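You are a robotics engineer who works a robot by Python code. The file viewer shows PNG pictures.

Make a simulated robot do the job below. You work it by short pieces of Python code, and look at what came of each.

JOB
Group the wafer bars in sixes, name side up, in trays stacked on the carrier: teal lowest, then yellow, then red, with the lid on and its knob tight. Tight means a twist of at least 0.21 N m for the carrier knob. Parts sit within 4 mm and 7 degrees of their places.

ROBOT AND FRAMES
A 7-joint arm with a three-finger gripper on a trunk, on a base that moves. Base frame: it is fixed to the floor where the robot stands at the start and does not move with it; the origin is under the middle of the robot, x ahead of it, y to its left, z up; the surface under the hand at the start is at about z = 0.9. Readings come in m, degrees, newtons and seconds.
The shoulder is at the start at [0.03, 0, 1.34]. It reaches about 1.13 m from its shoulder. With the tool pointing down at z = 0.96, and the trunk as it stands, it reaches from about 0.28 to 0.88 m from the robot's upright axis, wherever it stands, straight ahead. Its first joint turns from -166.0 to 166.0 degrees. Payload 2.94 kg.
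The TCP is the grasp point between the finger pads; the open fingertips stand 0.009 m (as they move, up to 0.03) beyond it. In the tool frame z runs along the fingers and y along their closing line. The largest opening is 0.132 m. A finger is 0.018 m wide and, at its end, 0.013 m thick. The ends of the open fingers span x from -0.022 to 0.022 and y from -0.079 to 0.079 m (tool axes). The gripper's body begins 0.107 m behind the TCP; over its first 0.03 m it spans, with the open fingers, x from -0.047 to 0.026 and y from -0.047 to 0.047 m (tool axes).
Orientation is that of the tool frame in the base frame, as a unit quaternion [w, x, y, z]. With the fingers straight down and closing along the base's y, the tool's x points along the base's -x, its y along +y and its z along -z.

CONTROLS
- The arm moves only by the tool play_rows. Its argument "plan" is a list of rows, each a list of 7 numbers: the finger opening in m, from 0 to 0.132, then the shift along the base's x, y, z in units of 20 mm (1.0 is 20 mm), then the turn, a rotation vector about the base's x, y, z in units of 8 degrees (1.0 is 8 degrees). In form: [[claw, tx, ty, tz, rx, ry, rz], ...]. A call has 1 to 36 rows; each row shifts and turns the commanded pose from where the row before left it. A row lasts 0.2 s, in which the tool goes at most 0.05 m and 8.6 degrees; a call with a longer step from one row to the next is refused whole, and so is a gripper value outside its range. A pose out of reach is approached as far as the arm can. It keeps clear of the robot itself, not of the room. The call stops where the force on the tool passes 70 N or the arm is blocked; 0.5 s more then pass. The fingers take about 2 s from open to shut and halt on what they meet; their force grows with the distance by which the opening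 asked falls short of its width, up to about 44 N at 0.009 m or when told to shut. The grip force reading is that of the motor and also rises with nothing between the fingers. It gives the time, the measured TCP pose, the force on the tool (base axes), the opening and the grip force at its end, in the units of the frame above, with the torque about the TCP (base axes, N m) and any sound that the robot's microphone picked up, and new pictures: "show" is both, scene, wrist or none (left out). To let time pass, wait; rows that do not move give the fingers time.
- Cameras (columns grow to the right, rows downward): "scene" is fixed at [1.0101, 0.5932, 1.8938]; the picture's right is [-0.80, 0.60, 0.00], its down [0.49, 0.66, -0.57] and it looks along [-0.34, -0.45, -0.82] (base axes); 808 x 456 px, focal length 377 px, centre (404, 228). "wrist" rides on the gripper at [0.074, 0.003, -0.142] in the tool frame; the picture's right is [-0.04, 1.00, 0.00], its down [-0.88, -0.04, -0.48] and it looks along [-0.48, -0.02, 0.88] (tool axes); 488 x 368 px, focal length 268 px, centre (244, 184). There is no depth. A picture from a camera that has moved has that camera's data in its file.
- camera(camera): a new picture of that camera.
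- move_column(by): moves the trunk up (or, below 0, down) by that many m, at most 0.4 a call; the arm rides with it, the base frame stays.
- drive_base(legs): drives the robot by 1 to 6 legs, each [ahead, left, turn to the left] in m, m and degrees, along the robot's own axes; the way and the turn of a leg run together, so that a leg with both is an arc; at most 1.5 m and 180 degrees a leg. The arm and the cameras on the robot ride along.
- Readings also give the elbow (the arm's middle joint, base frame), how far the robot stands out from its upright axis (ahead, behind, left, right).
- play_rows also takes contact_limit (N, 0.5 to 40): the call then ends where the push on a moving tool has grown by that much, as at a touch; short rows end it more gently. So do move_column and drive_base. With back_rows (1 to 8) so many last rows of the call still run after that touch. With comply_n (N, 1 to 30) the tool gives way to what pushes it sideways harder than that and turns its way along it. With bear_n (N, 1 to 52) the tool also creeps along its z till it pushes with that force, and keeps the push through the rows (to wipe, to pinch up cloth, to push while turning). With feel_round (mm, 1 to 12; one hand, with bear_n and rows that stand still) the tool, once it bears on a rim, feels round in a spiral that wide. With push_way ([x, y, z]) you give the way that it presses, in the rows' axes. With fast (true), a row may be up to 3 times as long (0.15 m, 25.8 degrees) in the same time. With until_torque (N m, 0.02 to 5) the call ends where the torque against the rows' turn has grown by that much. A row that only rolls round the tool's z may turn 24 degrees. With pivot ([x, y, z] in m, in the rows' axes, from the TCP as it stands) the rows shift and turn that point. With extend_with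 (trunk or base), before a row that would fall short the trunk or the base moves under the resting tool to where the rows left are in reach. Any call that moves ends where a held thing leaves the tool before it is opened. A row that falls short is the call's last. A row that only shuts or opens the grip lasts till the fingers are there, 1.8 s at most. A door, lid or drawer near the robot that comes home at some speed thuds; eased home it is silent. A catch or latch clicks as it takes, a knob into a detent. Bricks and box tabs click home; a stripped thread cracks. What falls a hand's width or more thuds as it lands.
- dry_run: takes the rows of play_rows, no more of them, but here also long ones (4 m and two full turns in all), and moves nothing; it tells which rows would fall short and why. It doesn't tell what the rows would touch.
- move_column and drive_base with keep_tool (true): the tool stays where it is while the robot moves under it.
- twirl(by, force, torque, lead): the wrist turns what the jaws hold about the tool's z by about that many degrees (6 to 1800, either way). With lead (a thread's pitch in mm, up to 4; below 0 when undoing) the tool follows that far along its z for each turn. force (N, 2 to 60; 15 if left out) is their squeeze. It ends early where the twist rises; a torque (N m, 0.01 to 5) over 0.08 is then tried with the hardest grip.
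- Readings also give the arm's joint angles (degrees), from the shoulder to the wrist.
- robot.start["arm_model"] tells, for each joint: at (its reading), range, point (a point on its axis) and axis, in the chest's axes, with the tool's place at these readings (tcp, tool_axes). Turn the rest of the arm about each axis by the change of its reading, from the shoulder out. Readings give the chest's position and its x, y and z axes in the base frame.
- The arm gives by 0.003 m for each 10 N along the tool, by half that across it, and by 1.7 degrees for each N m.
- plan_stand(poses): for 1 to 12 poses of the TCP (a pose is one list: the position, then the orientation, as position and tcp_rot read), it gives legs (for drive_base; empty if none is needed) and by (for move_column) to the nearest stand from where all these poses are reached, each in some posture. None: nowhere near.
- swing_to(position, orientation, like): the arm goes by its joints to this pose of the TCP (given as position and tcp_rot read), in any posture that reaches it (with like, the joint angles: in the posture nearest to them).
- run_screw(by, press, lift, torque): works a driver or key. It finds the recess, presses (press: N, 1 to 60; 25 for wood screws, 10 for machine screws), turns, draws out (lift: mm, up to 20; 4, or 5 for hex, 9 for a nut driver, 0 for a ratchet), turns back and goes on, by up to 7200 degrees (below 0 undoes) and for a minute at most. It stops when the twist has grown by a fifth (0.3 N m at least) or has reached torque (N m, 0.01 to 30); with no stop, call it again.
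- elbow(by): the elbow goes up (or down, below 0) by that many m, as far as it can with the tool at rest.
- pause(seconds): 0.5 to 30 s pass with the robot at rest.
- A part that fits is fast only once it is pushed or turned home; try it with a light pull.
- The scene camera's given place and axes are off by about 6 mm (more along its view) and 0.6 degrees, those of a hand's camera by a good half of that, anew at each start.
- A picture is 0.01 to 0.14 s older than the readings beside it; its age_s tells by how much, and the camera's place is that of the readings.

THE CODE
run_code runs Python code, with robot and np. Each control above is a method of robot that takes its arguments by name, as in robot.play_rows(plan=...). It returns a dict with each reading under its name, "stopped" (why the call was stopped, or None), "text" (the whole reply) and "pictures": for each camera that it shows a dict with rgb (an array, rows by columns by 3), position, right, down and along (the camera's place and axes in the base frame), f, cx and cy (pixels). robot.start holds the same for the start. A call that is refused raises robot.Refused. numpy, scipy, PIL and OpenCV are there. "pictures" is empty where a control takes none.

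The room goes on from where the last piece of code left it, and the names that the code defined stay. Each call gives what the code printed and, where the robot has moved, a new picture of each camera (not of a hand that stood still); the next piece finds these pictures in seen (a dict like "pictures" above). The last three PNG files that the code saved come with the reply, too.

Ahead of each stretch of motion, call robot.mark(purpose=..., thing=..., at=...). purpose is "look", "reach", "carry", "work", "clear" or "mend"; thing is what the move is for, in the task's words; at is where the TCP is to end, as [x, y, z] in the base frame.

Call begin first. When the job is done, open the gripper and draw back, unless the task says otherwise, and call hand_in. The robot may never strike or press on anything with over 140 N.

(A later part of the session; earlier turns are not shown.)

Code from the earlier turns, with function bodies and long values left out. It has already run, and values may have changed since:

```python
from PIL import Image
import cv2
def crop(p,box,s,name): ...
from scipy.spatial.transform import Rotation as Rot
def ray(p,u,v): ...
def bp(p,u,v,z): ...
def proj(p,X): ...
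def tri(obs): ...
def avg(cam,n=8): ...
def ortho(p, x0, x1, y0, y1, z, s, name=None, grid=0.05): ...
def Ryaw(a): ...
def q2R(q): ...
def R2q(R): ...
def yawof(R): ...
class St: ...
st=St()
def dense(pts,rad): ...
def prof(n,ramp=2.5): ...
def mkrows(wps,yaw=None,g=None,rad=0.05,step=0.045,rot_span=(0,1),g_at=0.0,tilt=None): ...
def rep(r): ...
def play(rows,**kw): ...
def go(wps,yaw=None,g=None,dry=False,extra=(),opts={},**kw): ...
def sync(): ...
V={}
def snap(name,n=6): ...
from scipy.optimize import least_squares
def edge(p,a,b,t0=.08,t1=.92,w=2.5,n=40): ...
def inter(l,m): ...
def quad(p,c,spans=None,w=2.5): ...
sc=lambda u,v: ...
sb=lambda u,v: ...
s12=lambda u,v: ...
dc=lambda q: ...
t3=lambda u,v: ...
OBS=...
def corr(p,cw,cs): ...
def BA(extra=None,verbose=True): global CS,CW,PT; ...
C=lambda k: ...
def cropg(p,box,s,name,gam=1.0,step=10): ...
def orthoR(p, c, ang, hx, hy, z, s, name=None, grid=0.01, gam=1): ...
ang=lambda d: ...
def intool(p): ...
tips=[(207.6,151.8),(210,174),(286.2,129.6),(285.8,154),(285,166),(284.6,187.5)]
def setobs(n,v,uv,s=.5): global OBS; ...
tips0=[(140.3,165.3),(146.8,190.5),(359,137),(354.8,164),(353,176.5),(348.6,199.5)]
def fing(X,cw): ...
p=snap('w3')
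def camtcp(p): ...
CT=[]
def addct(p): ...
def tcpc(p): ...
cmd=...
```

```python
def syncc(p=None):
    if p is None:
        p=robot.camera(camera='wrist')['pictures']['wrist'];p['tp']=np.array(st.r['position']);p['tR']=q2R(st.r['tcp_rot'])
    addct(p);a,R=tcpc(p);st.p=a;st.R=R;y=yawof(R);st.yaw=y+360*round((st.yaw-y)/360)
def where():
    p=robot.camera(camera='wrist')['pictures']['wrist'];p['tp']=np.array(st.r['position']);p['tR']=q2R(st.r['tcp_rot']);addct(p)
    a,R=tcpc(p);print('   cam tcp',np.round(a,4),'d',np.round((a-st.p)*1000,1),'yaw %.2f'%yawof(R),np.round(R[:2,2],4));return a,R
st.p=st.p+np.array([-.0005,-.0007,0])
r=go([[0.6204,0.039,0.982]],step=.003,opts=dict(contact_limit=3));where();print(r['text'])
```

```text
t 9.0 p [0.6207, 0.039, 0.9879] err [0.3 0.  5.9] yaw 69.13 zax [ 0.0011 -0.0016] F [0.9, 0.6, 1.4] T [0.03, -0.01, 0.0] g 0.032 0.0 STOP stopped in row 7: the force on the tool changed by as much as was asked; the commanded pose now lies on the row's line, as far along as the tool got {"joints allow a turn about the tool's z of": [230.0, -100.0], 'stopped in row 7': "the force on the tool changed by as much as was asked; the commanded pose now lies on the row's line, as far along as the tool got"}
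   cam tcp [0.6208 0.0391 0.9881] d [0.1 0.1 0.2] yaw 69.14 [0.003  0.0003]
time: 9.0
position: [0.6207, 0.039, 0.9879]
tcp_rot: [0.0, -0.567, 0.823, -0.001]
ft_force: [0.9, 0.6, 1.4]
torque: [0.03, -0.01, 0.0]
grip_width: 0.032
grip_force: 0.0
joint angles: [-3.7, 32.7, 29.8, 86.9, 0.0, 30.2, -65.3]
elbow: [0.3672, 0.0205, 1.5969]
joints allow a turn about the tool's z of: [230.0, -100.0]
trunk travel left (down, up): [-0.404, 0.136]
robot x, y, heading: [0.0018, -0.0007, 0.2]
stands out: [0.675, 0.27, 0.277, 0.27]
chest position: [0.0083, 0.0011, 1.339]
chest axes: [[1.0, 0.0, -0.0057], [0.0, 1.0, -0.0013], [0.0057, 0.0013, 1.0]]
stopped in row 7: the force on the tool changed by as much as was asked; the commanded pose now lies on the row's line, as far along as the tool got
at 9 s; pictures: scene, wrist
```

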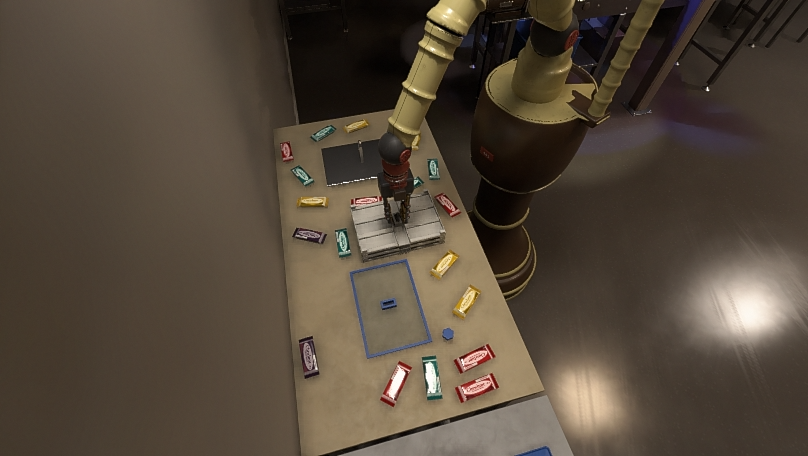

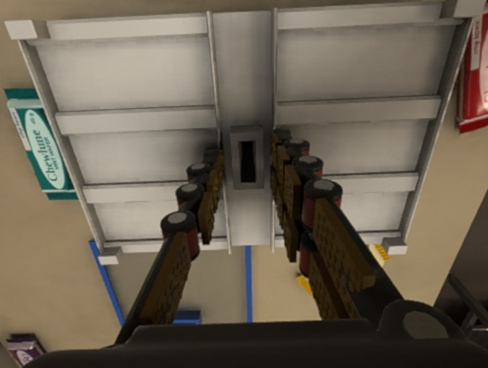

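```python
p=snap('w4')
r=robot.pause(seconds=0.5);print(r['text'])
orthoR(C('w4'),(0.6204,0.039),-21.2,.04,.04,0.9615,10000,'a.png',.005,.6)
orthoR(C('w4'),(0.6204,0.039),-21.2,.14,.1,0.955,5000,'b.png')
```

```text
time: 9.5
position: [0.6209, 0.0411, 0.9884]
tcp_rot: [0.0, -0.567, 0.824, -0.001]
ft_force: [0.5, 0.0, 0.5]
mean force: [0.92, 0.15, 1.03]
torque: [0.01, -0.01, -0.02]
grip_width: 0.032
grip_force: 0.0
joint angles: [-3.8, 32.7, 29.8, 86.9, -0.1, 30.2, -65.2]
elbow: [0.3685, 0.0227, 1.5945]
trunk travel left (down, up): [-0.404, 0.136]
robot x, y, heading: [0.0018, -0.0007, 0.2]
stands out: [0.674, 0.27, 0.277, 0.27]
chest position: [0.008, 0.0011, 1.339]
chest axes: [[1.0, 0.0, -0.0055], [0.0, 1.0, -0.0012], [0.0055, 0.0012, 1.0]]
at 10 s; pictures: scene, wrist, a.png, b.png
```

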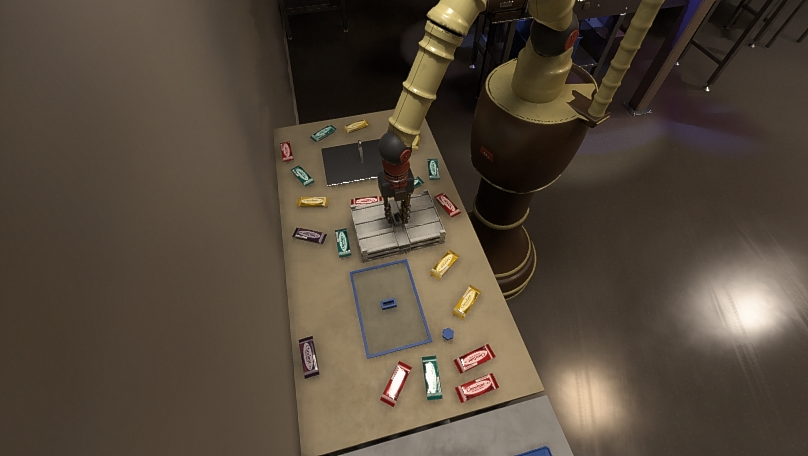

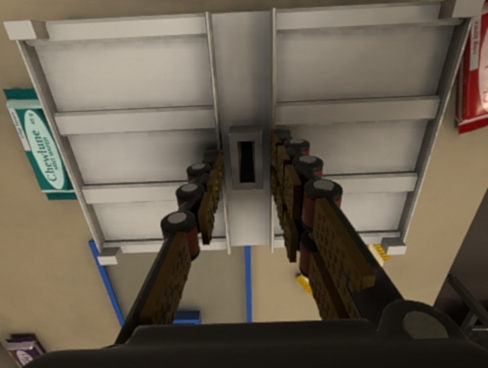

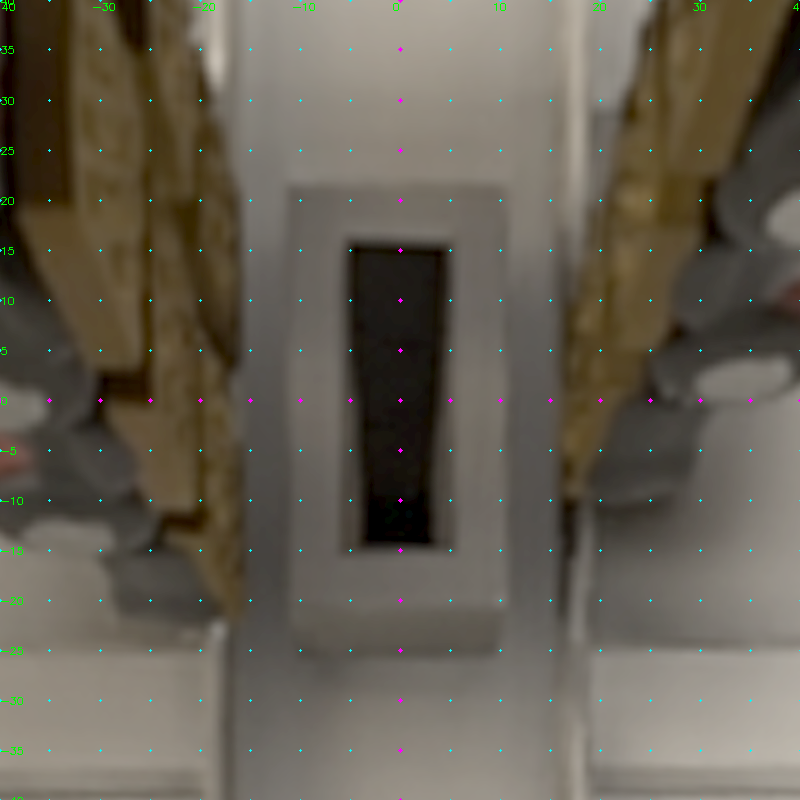

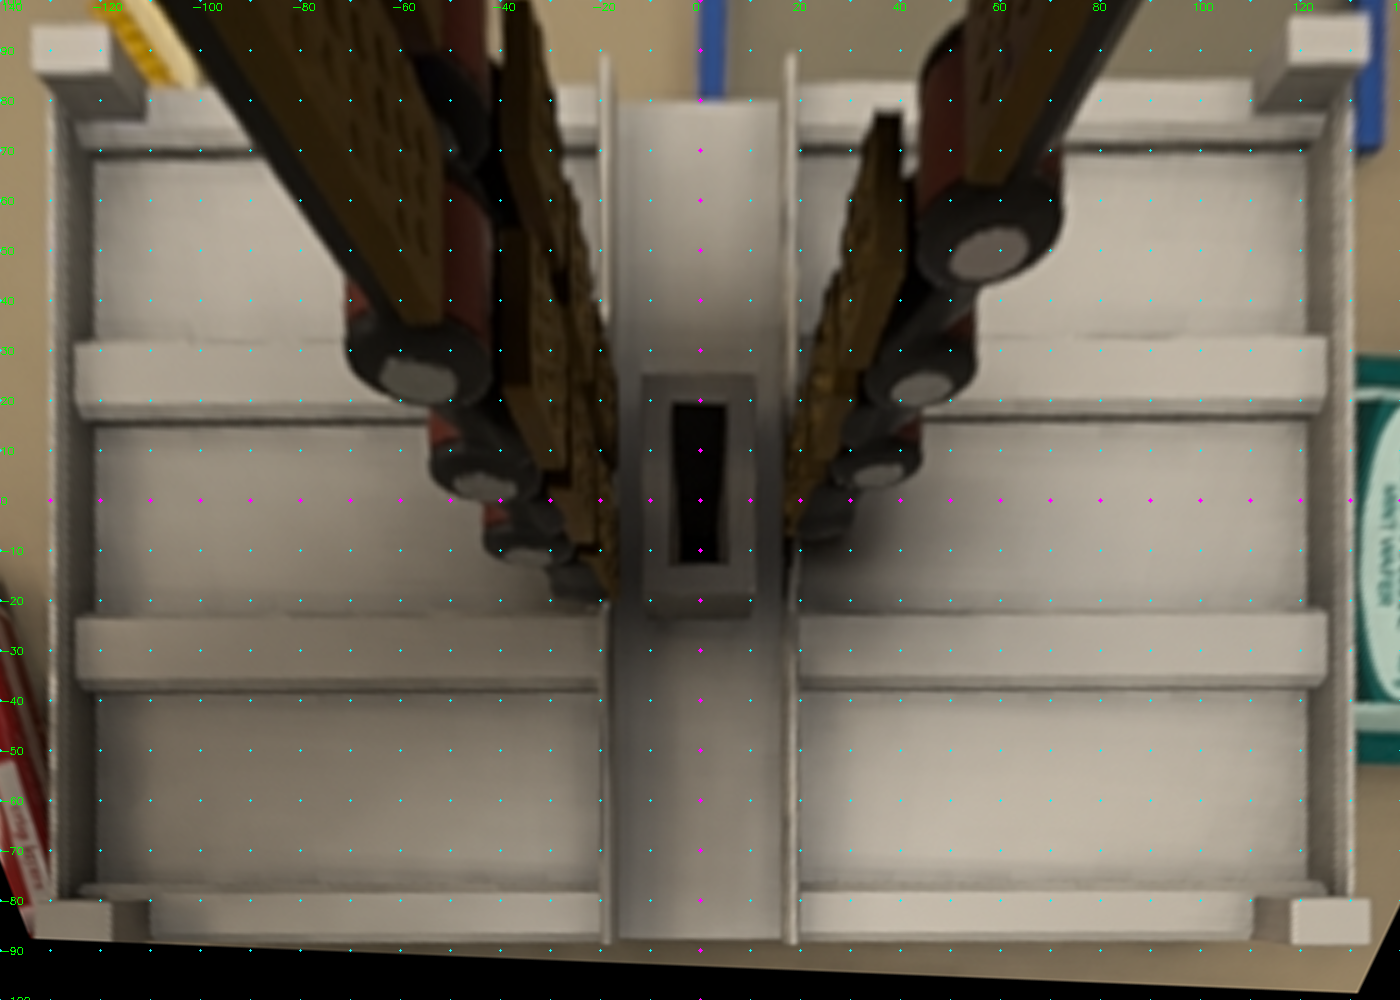

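```python
where()
r=go([st.p+[0,0,-.0035]],step=.0015,opts=dict(contact_limit=4));where()
```

```text
cam tcp [0.6213 0.039  0.9887] d [0.6 0.  0.8] yaw 69.14 [ 0.0024 -0.0005]
t 10.9 p [0.6208, 0.0403, 0.9879] err [0.1 1.3 3.5] yaw 69.13 zax [ 0.0011 -0.0016] F [0.5, 0.4, -0.1] T [0.05, 0.02, -0.03] g 0.032 0.0 STOP stopped in row 4: the force on the tool changed by as much as was asked; the commanded pose now lies on the row's line, as far along as the tool got {"joints allow a turn about the tool's z of": [230.0, -100.0], 'stopped in row 4': "the force on the tool changed by as much as was asked; the commanded pose now lies on the row's line, as far along as the tool got"}
   cam tcp [0.6202 0.0395 0.9869] d [-0.6 -0.8 -1. ] yaw 69.16 [0.001  0.0003]
at 11 s; pictures: scene, wrist
```

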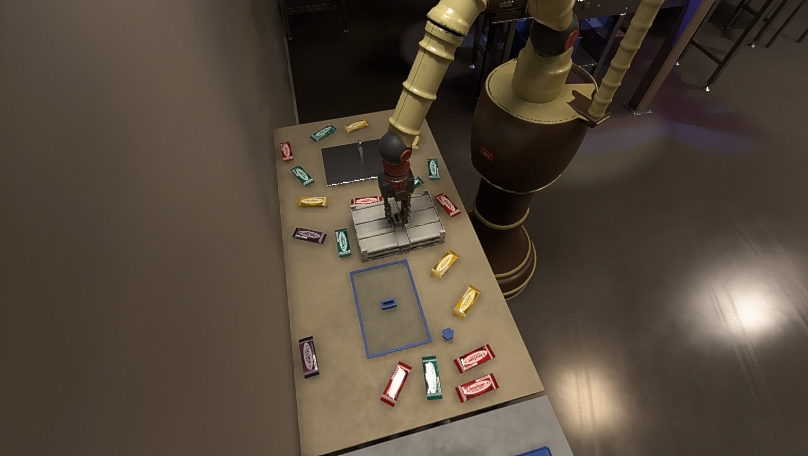

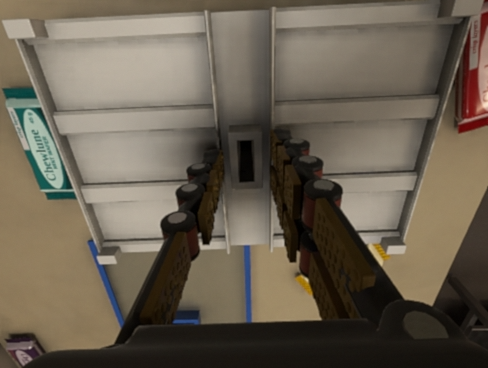

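```python
def grip(g,n=1):
    r=play([[g,0,0,0,0,0,0]]*n);st.g=g;rep(r);return r
def rep(r):
    R=q2R(r['tcp_rot'])
    print('t',r['time'],'p',r['position'],'err',np.round((np.array(r['position'])-st.p)*1000,1),'yaw %.2f'%yawof(R),'zax',np.round(R[:2,2],3),'F',r['ft_force'],'T',r['torque'],'g',r['grip_width'],r['grip_force'],'STOP' if r['stopped'] else '',(r['stopped'] or '')[:110],{k:v for k,v in r.items() if k not in robot.start and not k.startswith(('joints allow','stopped'))})
grip(0.016)
p=snap('w5');orthoR(C('w5'),(0.6204,0.039),-21.2,.04,.04,0.9615,10000,'a.png',.005,.6);
```

```text
t 12.2 p [0.6205, 0.04, 0.9881] err [-0.3 -0.3  0.2] yaw 69.06 zax [ 0.001 -0.002] F [-0.8, 0.9, 1.4] T [-0.12, -0.05, -0.07] g 0.0223 26.2   {'mean force': [-0.01, -0.02, 1.21]}
at 12 s; pictures: scene, wrist, a.png
```

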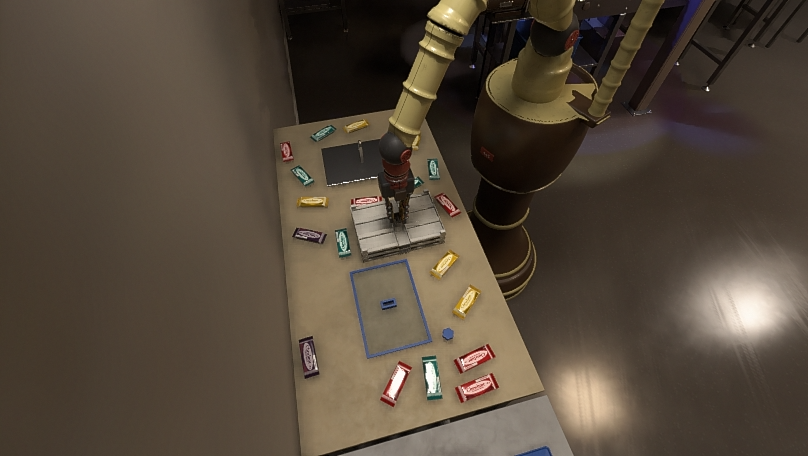

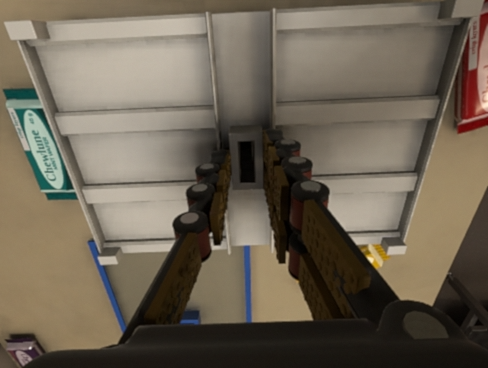

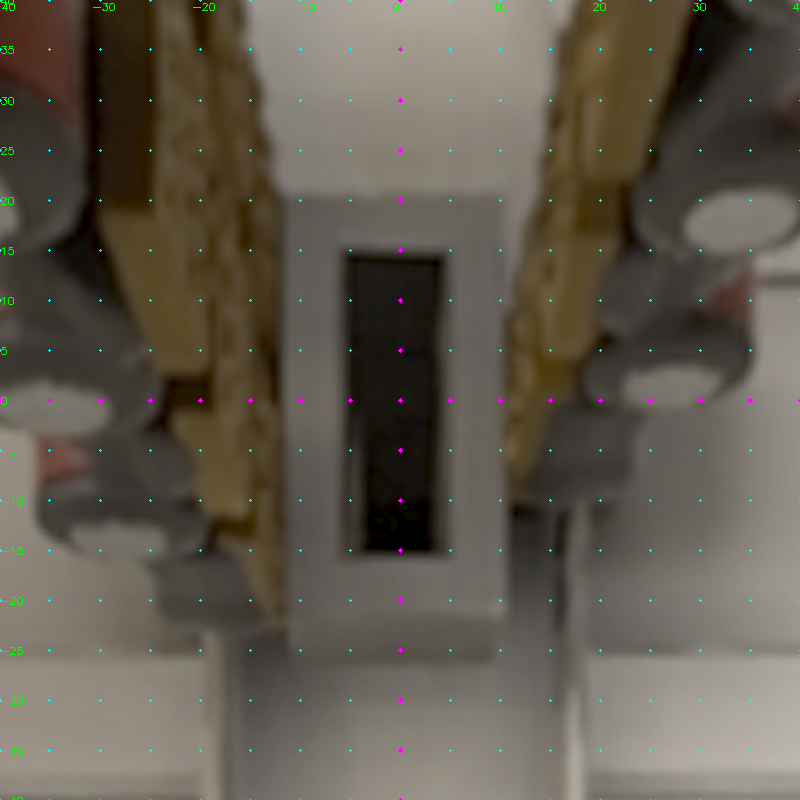

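```python
POST=np.array([0.545,-0.2829]);TA=-23.1
robot.mark(purpose='carry',thing='first tray',at=[*POST,0.955])
go([st.p+[0,0,.02]],step=.012)
p=snap('w6')
def toolview(p,z,hx,hy,s,name,grid=.005,gam=.6):
    # tool frame view: right = -y_tool, up = -x_tool
    q=intool(C(p));F=np.array([[0,-1.,0],[-1,0,0],[0,0,-1]])
    t=np.mean([c[0] for c in CT],0);M0=Rot.from_matrix([c[1] for c in CT]).mean().as_matrix();M=Rot.from_rotvec(CW[3:]).as_matrix()@M0
    q['position']=F@(t+CW[:3]);q['right'],q['down'],q['along']=(F@M).T
    orthoR(q,(0,0),0,hx,hy,-z,s,name,grid,gam);return q
toolview(p,.0265,.04,.04,10000,'a.png');
```

```text
t 13.2 p [0.6193, 0.0396, 1.008] err [-1.5 -0.7  0.1] yaw 69.06 zax [-0.008  0.002] F [0.1, 0.6, -2.4] T [0.02, 0.01, 0.01] g 0.0223 25.6   {}
at 13 s; pictures: scene, wrist, a.png
```

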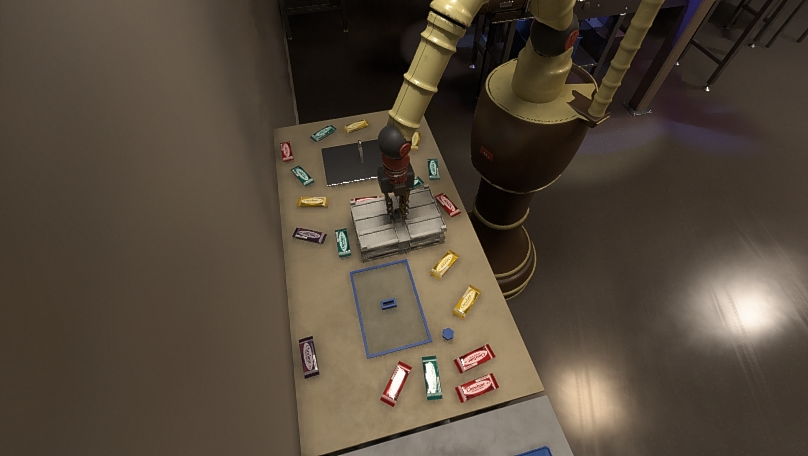

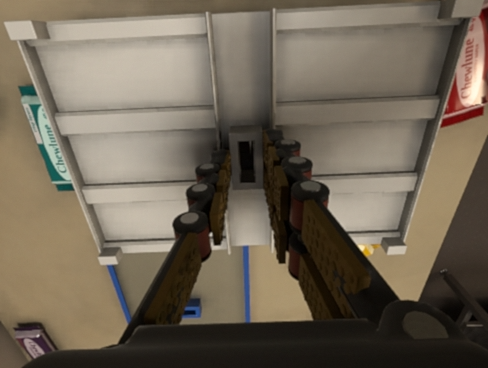

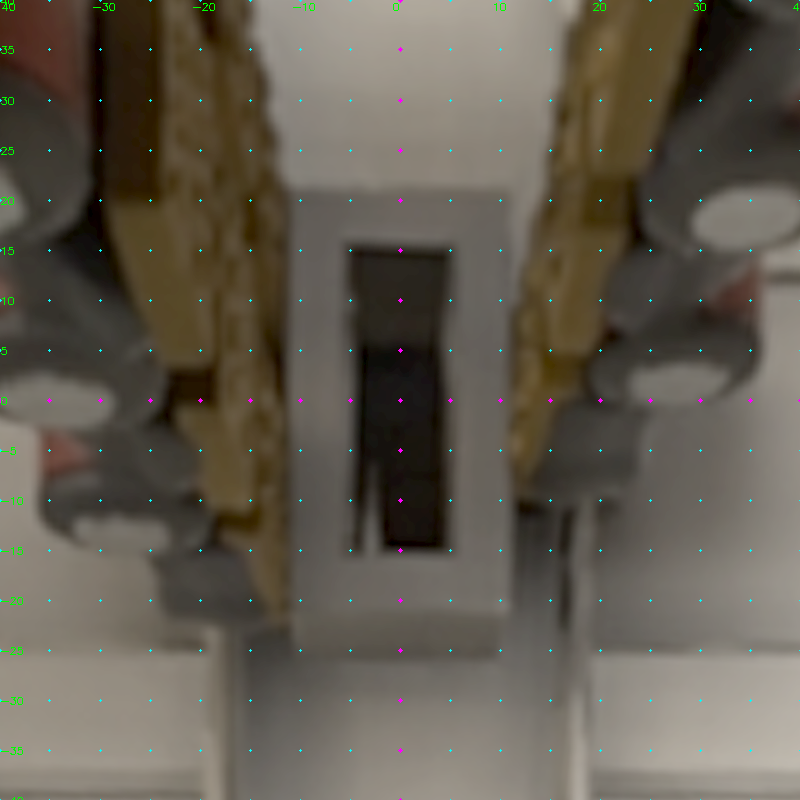

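```python
go([[*st.p[:2],1.075],[*POST,1.075],[*POST,1.056]],yaw=90+TA,rad=[.06,.018],step=.04)
p=snap('w7');where();toolview(p,1.056-1.003,.04,.04,10000,'a.png');
```

```text
t 16.6 p [0.5463, -0.2833, 1.0561] err [ 1.3 -0.4  0.1] yaw 66.74 zax [0.001 0.003] F [0.0, 1.2, -2.1] T [-0.03, 0.0, 0.01] g 0.0223 25.6   {}
   cam tcp [ 0.5453 -0.2839  1.0572] d [ 0.3 -1.   1.2] yaw 66.81 [-0.001   0.0033]
at 17 s; pictures: scene, wrist, a.png
```

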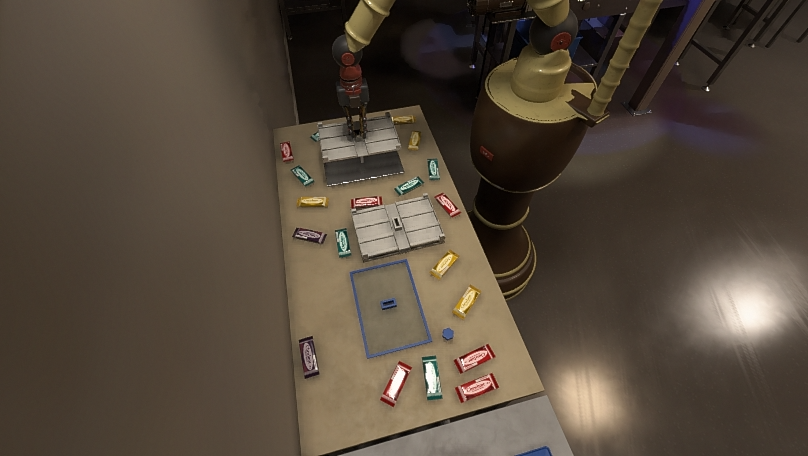

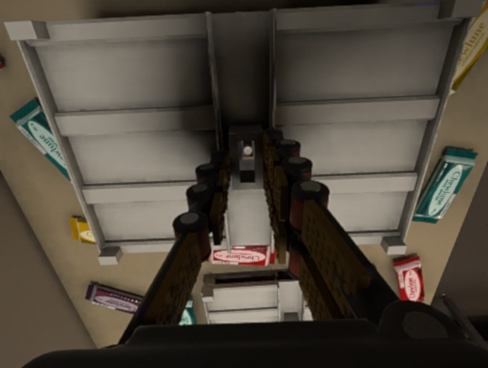

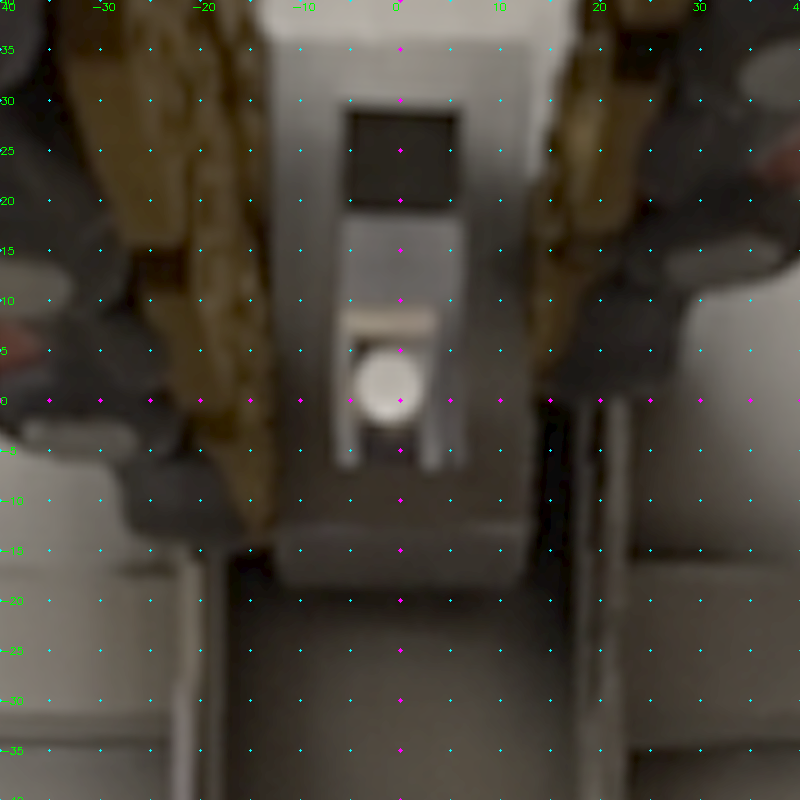

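```python
EU=np.array([np.cos(np.radians(TA)),np.sin(np.radians(TA)),0]);EV=np.array([-EU[1],EU[0],0]);EZ=np.array([0,0,1.])
a=st.p-0.0012*EU+0.0013*EV
go([a-0.003*EZ,a-0.016*EZ],rad=.001,step=.005,opts=dict(contact_limit=4))
p=snap('w8');where();toolview(p,st.r['position'][2]-1.003,.04,.04,10000,'a.png');
```

```text
t 18.0 p [0.5428, -0.283, 1.0407] err [-1.6 -1.8  0.7] yaw 66.74 zax [0.001 0.003] F [0.5, -0.3, -2.6] T [0.02, 0.0, 0.0] g 0.0223 25.7   {}
   cam tcp [ 0.5432 -0.283   1.0413] d [-1.2 -1.7  1.3] yaw 66.77 [-0.0011  0.0013]
at 18 s; pictures: scene, wrist, a.png
```

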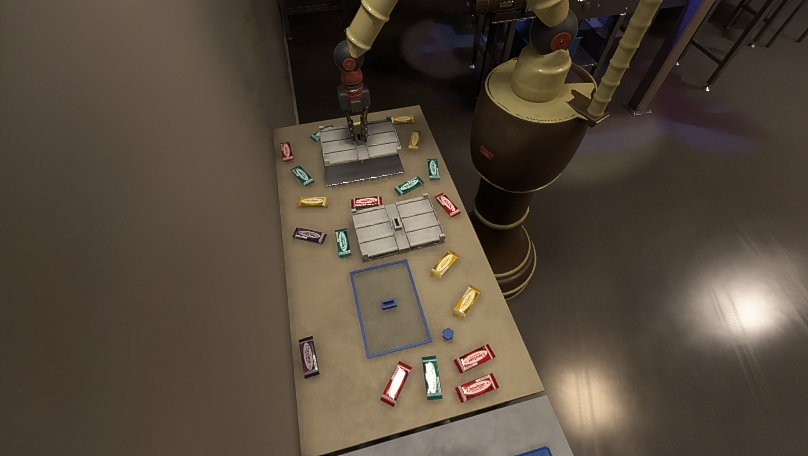

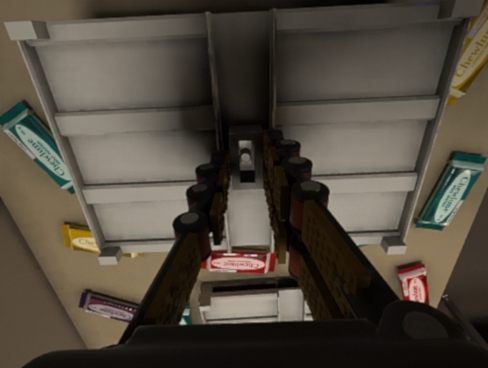

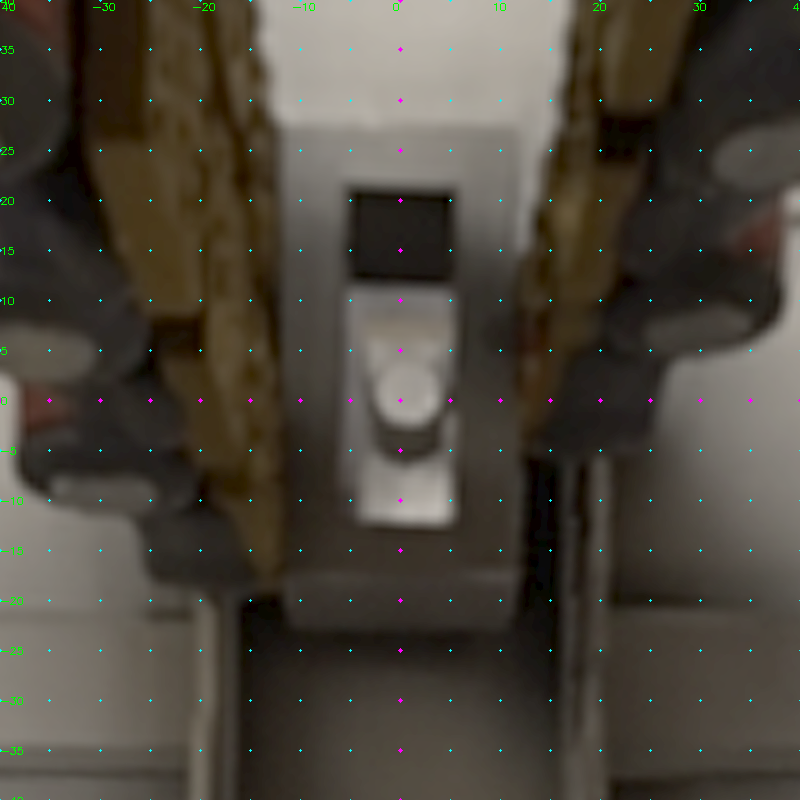

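```python
a=st.p+0.0007*EU+0.0005*EV
go([a-0.002*EZ,[*a[:2],0.951]],rad=.001,step=.008,opts=dict(contact_limit=6))
p=snap('w9');where();toolview(p,st.r['position'][2]-1.003,.04,.04,10000,'a.png');
```

```text
t 21.4 p [0.546, -0.2815, 0.9834] err [ 0.8 -0.5 32.4] yaw 66.74 zax [0.001 0.006] F [1.3, 2.6, -1.9] T [0.06, -0.02, 0.0] g 0.0223 26.2 STOP stopped in row 10: the force on the tool changed by as much as was asked; the commanded pose now lies on the r {}
   cam tcp [ 0.5443 -0.2814  0.9828] d [-1.7  0.1 -0.6] yaw 66.81 [-0.0012  0.0055]
at 21 s; pictures: scene, wrist, a.png
```

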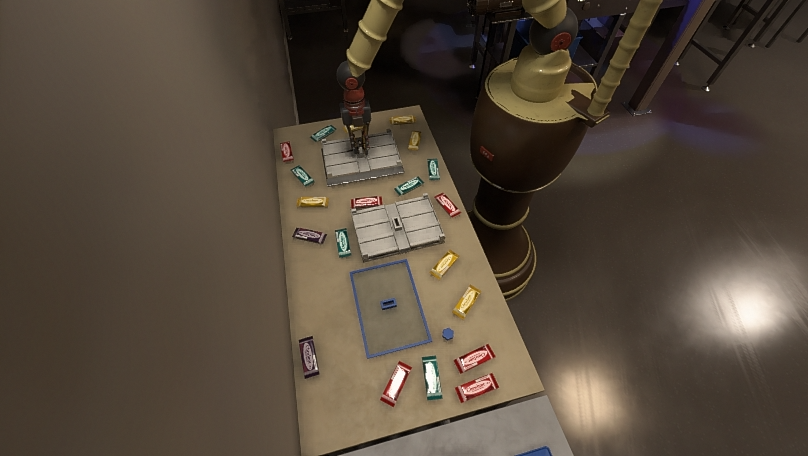

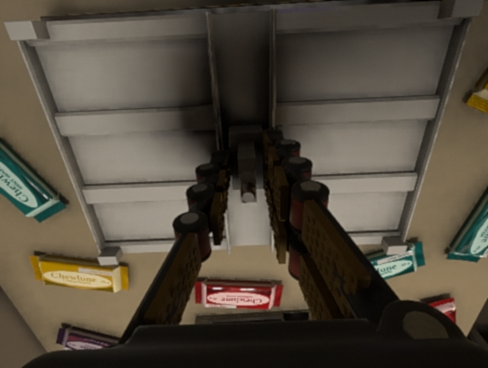

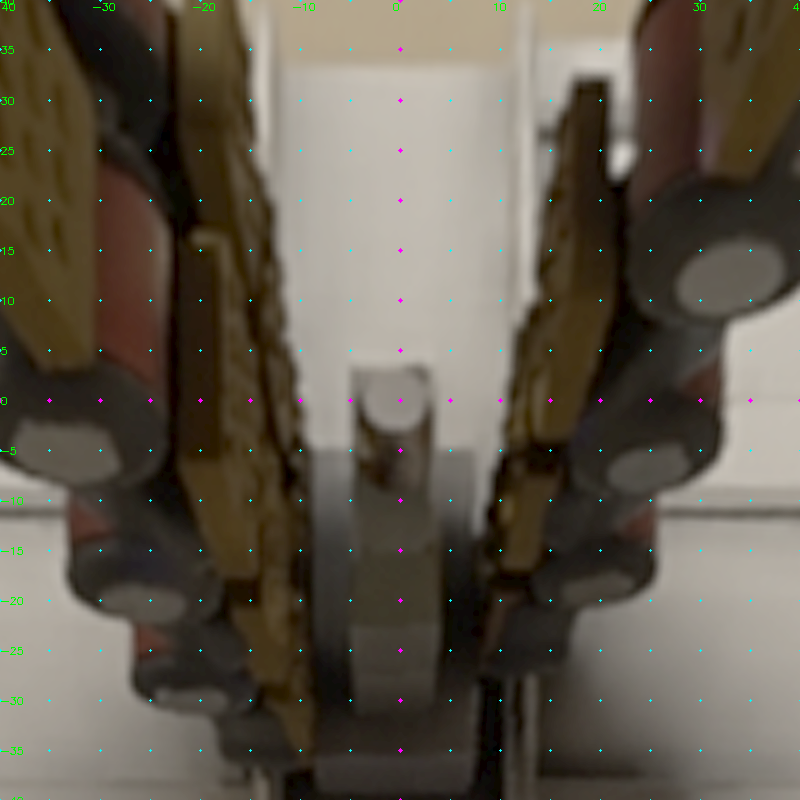

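```python
a=st.p+0.0008*EV-0.0003*EU
go([a-0.002*EZ,[*a[:2],0.951]],rad=.001,step=.005,opts=dict(contact_limit=8))
p=snap('w9');where();toolview(p,st.r['position'][2]-1.003,.04,.04,10000,'a.png');
crop(avg('scene',4),(305,110,425,200),10,'b.png')
```

```text
t 23.8 p [0.5452, -0.282, 0.9562] err [-0.8 -1.4  5.2] yaw 66.74 zax [-0.004 -0.005] F [0.3, 1.4, -0.5] T [-0.05, 0.04, 0.02] g 0.0223 26.2 STOP stopped in row 9: the force on the tool changed by as much as was asked; the commanded pose now lies on the ro {}
   cam tcp [ 0.546  -0.2814  0.956 ] d [ 0.8  0.6 -0.2] yaw 66.87 [-0.0014 -0.0026]
at 24 s; pictures: scene, wrist, a.png, b.png
```

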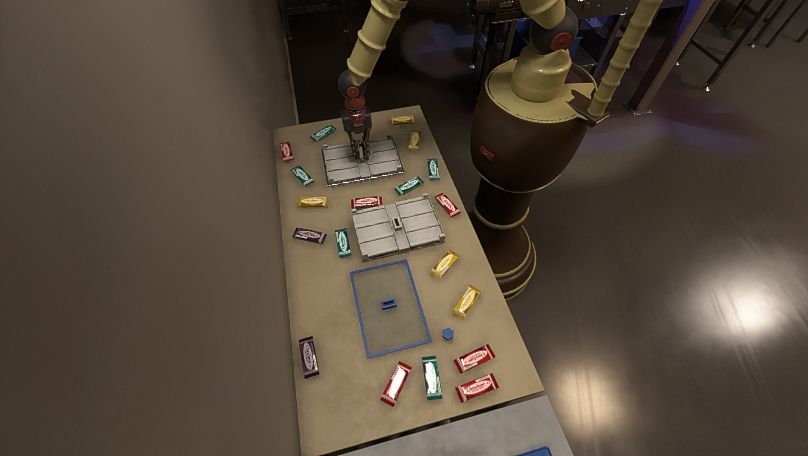

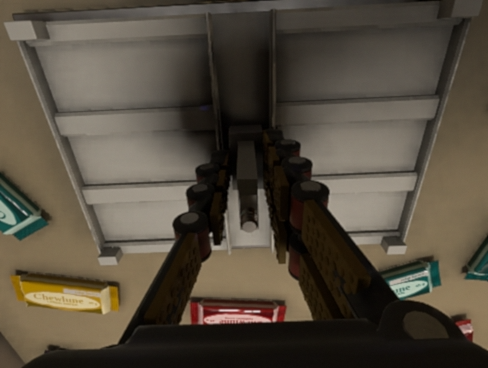

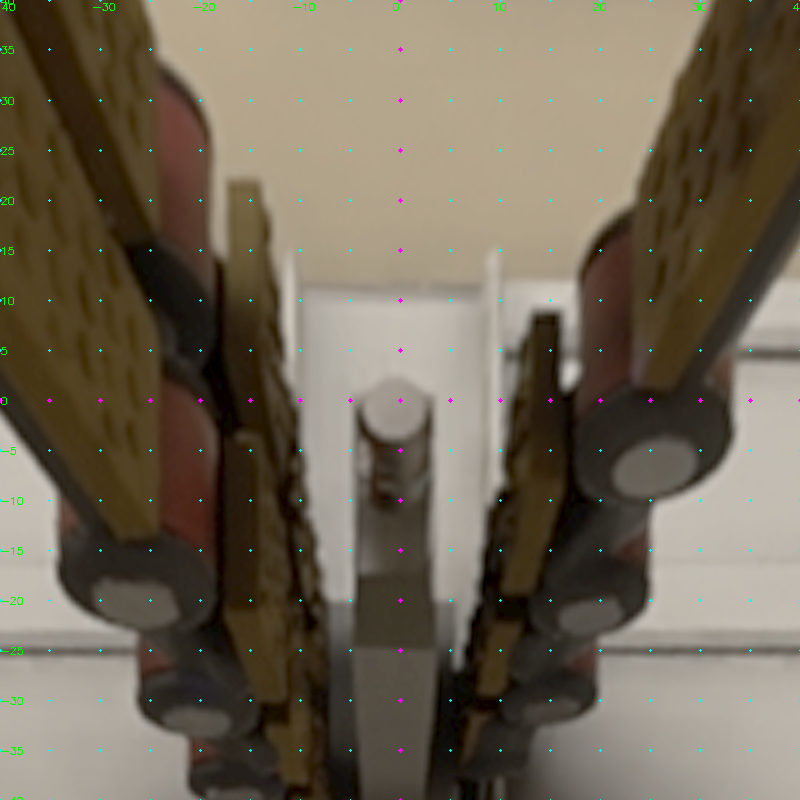

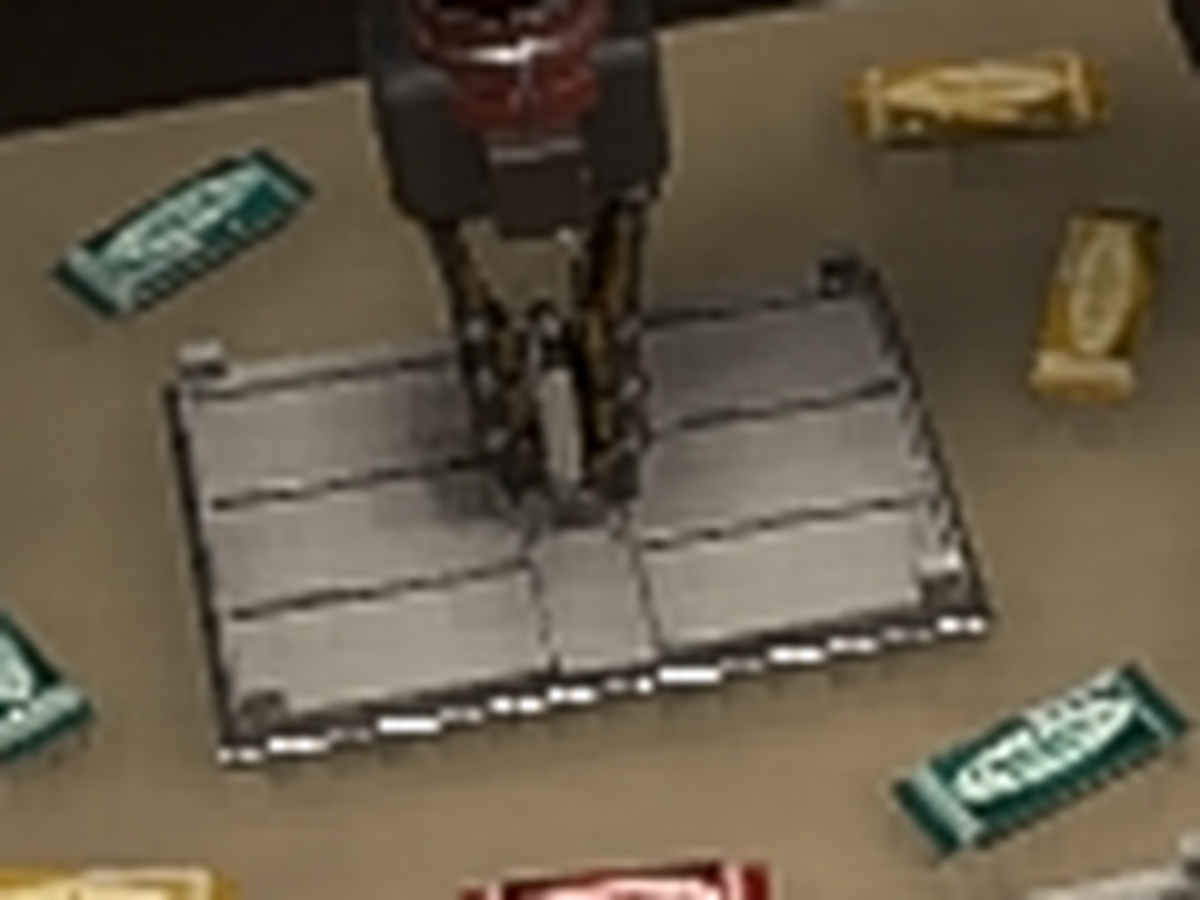

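```python
BARS={'t1':[0.755,-0.35,-88],'t2':[0.588,-0.495,7],'t3':[0.365,-0.094,56],'t4':[0.482,-0.08,-3],'t5':[0.788,-0.022,67],'t6':[0.819,0.455,59],
'y1':[0.464,-0.455,-8],'y2':[0.293,-0.373,-29],'y3':[0.326,-0.251,47],'y4':[0.787,-0.218,-34],'y5':[0.584,0.227,14],'y6':[0.611,0.355,17],
'r1':[0.748,-0.49,74],'r2':[0.64,-0.113,-28],'r3':[0.43,0.06,87],'r4':[0.70,0.485,-12],'r5':[0.745,0.54,-15],'r6':[0.90,0.415,27]}
def barmask(p,col):
    im=cv2.GaussianBlur(p['rgb'].astype(np.float32),(0,0),.5)+1;R,G,B=im[...,0],im[...,1],im[...,2]
    if col=='t': m=(G/R>1.02)&(G>18)
    if col=='r': m=(R/G>1.7)&(R>35)&(G/B<1.6)|((R/G>2.3)&(R>35))
    if col=='y': m=(B/R<.42)&(R>60)&(R/G<1.6)
    return m
def model(x,y,a,L=.1,W=.038,H=.014,Lb=.078,Wf=.038,z0=.8995):
    P=[[sx*Lb/2,sy*W/2,z] for sx in(-1,1) for sy in(-1,1) for z in(.001,H-.001)]+[[sx*L/2,sy*Wf/2,H/2] for sx in(-1,1) for sy in(-1,1)]
    return np.array(P)@Rot.from_euler('z',a,degrees=True).as_matrix().T+[x,y,z0]
tiles=[]
for b,ks in(('t1',('w0','w1','w7','s')),('t3',('w0','w1','w8','s')),('t5',('w1','w2','w3','s'))):
    x,y,a=BARS[b];tiles.append(np.hstack([orthoR(C(k),(x,y),a-90,.035,.065,.9065,4000,None,.01,.7) for k in ks]))
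Image.fromarray(np.vstack(tiles)).save('a.png')
```

```text
at 24 s; pictures: a.png
```

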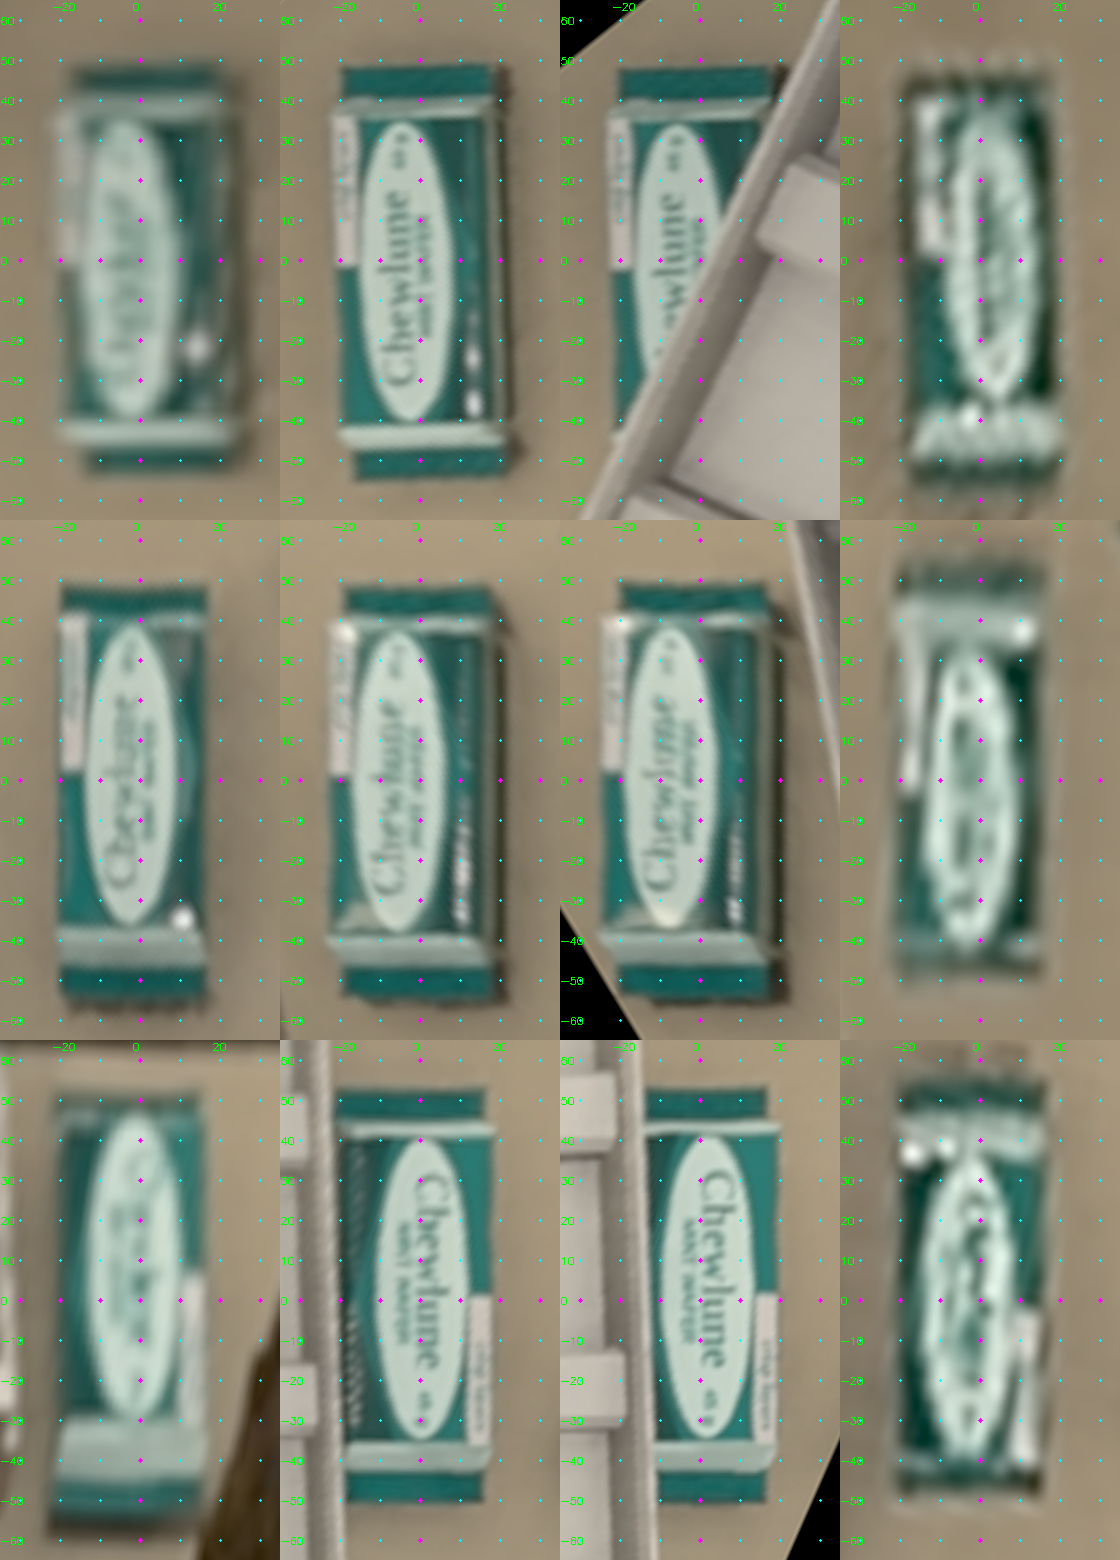

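```python
ZT=0.899
def model(x,y,a,z0=ZT,L=.103,W=.037,H=.0125,Lb=.078):
    P=[[sx*Lb/2,sy*W/2,z] for sx in(-1,1) for sy in(-1,1) for z in(.004,H)]+[[sx*L/2,sy*W/2,.007] for sx in(-1,1) for sy in(-1,1)]
    return np.array(P)@Rot.from_euler('z',a,degrees=True).as_matrix().T+[x,y,z0]
def fitbar(c,col,g,z0=ZT,s=2000,mar=(.03,.064)):
    # silhouette fit in a plane at the height of the crimped ends
    g=np.array(g,float);zf=z0+.007
    for it in range(2):
        im=orthoR(c,g[:2],g[2]-90,mar[0],mar[1],zf,s,None,0)
        m=barmask({'rgb':im},col).astype(np.uint8);m=cv2.morphologyEx(m,cv2.MORPH_OPEN,np.ones((3,3),np.uint8))
        r,cc=np.nonzero(m)
        if len(r)<300: return None,99
        e2=np.array([np.cos(np.radians(g[2])),np.sin(np.radians(g[2]))]);e1=np.array([e2[1],-e2[0]])
        Q=g[:2]+np.outer((cc+.5)/s-mar[0],e1)+np.outer(mar[1]-(r+.5)/s,e2)
        h=cv2.convexHull((Q*1000).astype(np.float32))[:,0].astype(float);h=np.vstack([h,h[:1]]);d=np.r_[0,np.cumsum(np.linalg.norm(np.diff(h,axis=0),axis=1))]
        t=np.linspace(0,d[-1],80,endpoint=False);B=np.stack([np.interp(t,d,h[:,k]) for k in(0,1)],1)
        from scipy.spatial import ConvexHull
        def f(x):
            M=model(x[0]/1000,x[1]/1000,x[2],z0);o=c['position'];M=(o+(M-o)*((zf-o[2])/(M[:,2]-o[2]))[:,None])[:,:2]*1000
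            E=ConvexHull(M).equations;return (B@E[:,:2].T+E[:,2]).max(1)
        o=least_squares(f,[g[0]*1000,g[1]*1000,g[2]],loss='soft_l1',f_scale=.7,diff_step=1e-5);g=np.array([o.x[0]/1000,o.x[1]/1000,o.x[2]])
    return g,np.sqrt(np.mean(o.fun**2))
def tile(c,g,z0=ZT,txt=''):
    im=orthoR(c,g[:2],g[2]-90,.035,.065,z0+.007,3000,None,0,.7)
    cv2.rectangle(im,(int((.035-.0185)*3000),int((.065-.0515)*3000)),(int((.035+.0185)*3000),int((.065+.0515)*3000)),(255,0,255),1);cv2.putText(im,txt,(2,14),0,.5,(255,255,255),1);return im
FIT={}
for b,g in BARS.items():
    out=[]
    for k in('s','w0','w1','w2','w3','w7','w8'):
        c=C(k);uv=proj(c,model(*g))
        if uv.min()<0 or uv[:,0].max()>c['cx']*2 or uv[:,1].max()>c['cy']*2: continue
        e,r=fitbar(c,b[0],g)
        if r<2.0: out.append((k,e,r))
    FIT[b]=out;print(b,[(k,np.round(e[:2]*1000,1).tolist(),round(e[2],1),round(r,1)) for k,e,r in out])
```

```text
t1 [('s', [754.9, -343.9], np.float64(-87.0), np.float64(1.0)), ('w0', [751.7, -347.8], np.float64(-87.5), np.float64(1.1)), ('w1', [753.9, -347.0], np.float64(-86.7), np.float64(0.7))]
t2 [('s', [583.5, -492.4], np.float64(7.2), np.float64(1.2)), ('w0', [581.5, -496.5], np.float64(7.3), np.float64(0.7))]
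t3 [('s', [363.9, -90.7], np.float64(54.8), np.float64(0.7)), ('w0', [361.9, -96.1], np.float64(55.7), np.float64(0.6)), ('w1', [362.8, -96.4], np.float64(55.9), np.float64(1.1)), ('w7', [362.3, -94.7], np.float64(55.8), np.float64(1.2)), ('w8', [362.2, -95.6], np.float64(55.5), np.float64(1.1))]
t4 [('s', [481.5, -79.6], np.float64(-2.5), np.float64(1.3))]
t5 [('s', [786.8, -17.6], np.float64(65.7), np.float64(0.9)), ('w1', [784.5, -22.2], np.float64(66.4), np.float64(1.3)), ('w2', [786.4, -20.1], np.float64(67.3), np.float64(1.5))]
t6 [('s', [818.8, 457.7], np.float64(59.0), np.float64(0.5))]
y1 [('s', [459.7, -450.0], np.float64(-7.9), np.float64(1.5)), ('w0', [457.5, -454.7], np.float64(-8.4), np.float64(0.4))]
y2 [('s', [292.5, -370.6], np.float64(-34.3), np.float64(1.9))]
y3 [('w0', [323.0, -254.0], np.float64(44.2), np.float64(0.5))]
y4 [('s', [783.8, -216.6], np.float64(-37.6), np.float64(1.0)), ('w0', [779.4, -222.3], np.float64(-34.8), np.float64(1.3))]
y5 [('s', [583.5, 230.6], np.float64(13.3), np.float64(0.7))]
y6 [('s', [611.5, 359.1], np.float64(17.8), np.float64(0.6))]
r1 [('s', [744.2, -487.1], np.float64(71.0), np.float64(1.8))]
r2 [('w1', [637.2, -111.9], np.float64(-29.9), np.float64(1.2))]
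r3 [('s', [429.8, 62.7], np.float64(83.9), np.float64(1.6))]
r4 [('s', [701.3, 488.2], np.float64(-12.6), np.float64(0.7))]
r5 [('s', [745.1, 543.3], np.float64(-16.9), np.float64(0.5))]
r6 [('s', [898.1, 415.9], np.float64(26.6), np.float64(0.5))]
at 24 s; pictures: none, as the robot has not moved
```

```python
for b,out in FIT.items():
    E=np.array([e-(np.array([.0015,.0035,0]) if k=='s' else 0) for k,e,r in out]);w=np.array([(.3 if k=='s' else 1)/r**2 for k,e,r in out]);BARS[b]=(E*w[:,None]).sum(0)/w.sum()
def pyaw(a): return (a-TA+90)%180-90+TA
robot.mark(purpose='clear',thing='first tray',at=list(st.p-.06*EV+.05*EZ))
grip(0.032)
b='t2';x,y,a=BARS[b]
robot.mark(purpose='reach',thing='teal wafer bar',at=[x,y,.936])
go([st.p+.025*EZ,st.p-.06*EV+.05*EZ,[x,y,.995],[x,y,.937]],yaw=pyaw(a),g=.054,rad=[.015,.03,.04],rot_span=(.28,.88),step=.04)
p=snap('g');where()
q=toolview(p,st.r['position'][2]-ZT-.007,.05,.07,6000,'a.png');print(fitbar(C(p),'t',BARS[b]),BARS[b])
```

```text
t 24.5 p [0.5444, -0.2819, 0.9565] err [-0.8  0.1  0.3] yaw 66.74 zax [-0.004 -0.005] F [-0.6, -0.6, 0.7] T [-0.01, 0.0, -0.01] g 0.0315 0.1   {'mean force': [0.21, 0.33, -0.2]}
t 27.9 p [0.5829, -0.4983, 0.9422] err [ 1.3 -1.9  5.2] yaw 7.11 zax [ 0.01  -0.005] F [1.5, -1.2, 11.9] T [-0.36, -0.18, -0.1] g 0.0541 1.7   {}
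   cam tcp [ 0.5813 -0.4993  0.9428] d [-0.3 -2.8  5.8] yaw 7.11 [ 0.0113 -0.0078]
(array([   0.60804548,   -0.51185392, -172.35238843]), np.float64(5.102119358733679)) [ 0.58156343 -0.49640664  7.25683805]
at 28 s; pictures: scene, wrist, a.png
```

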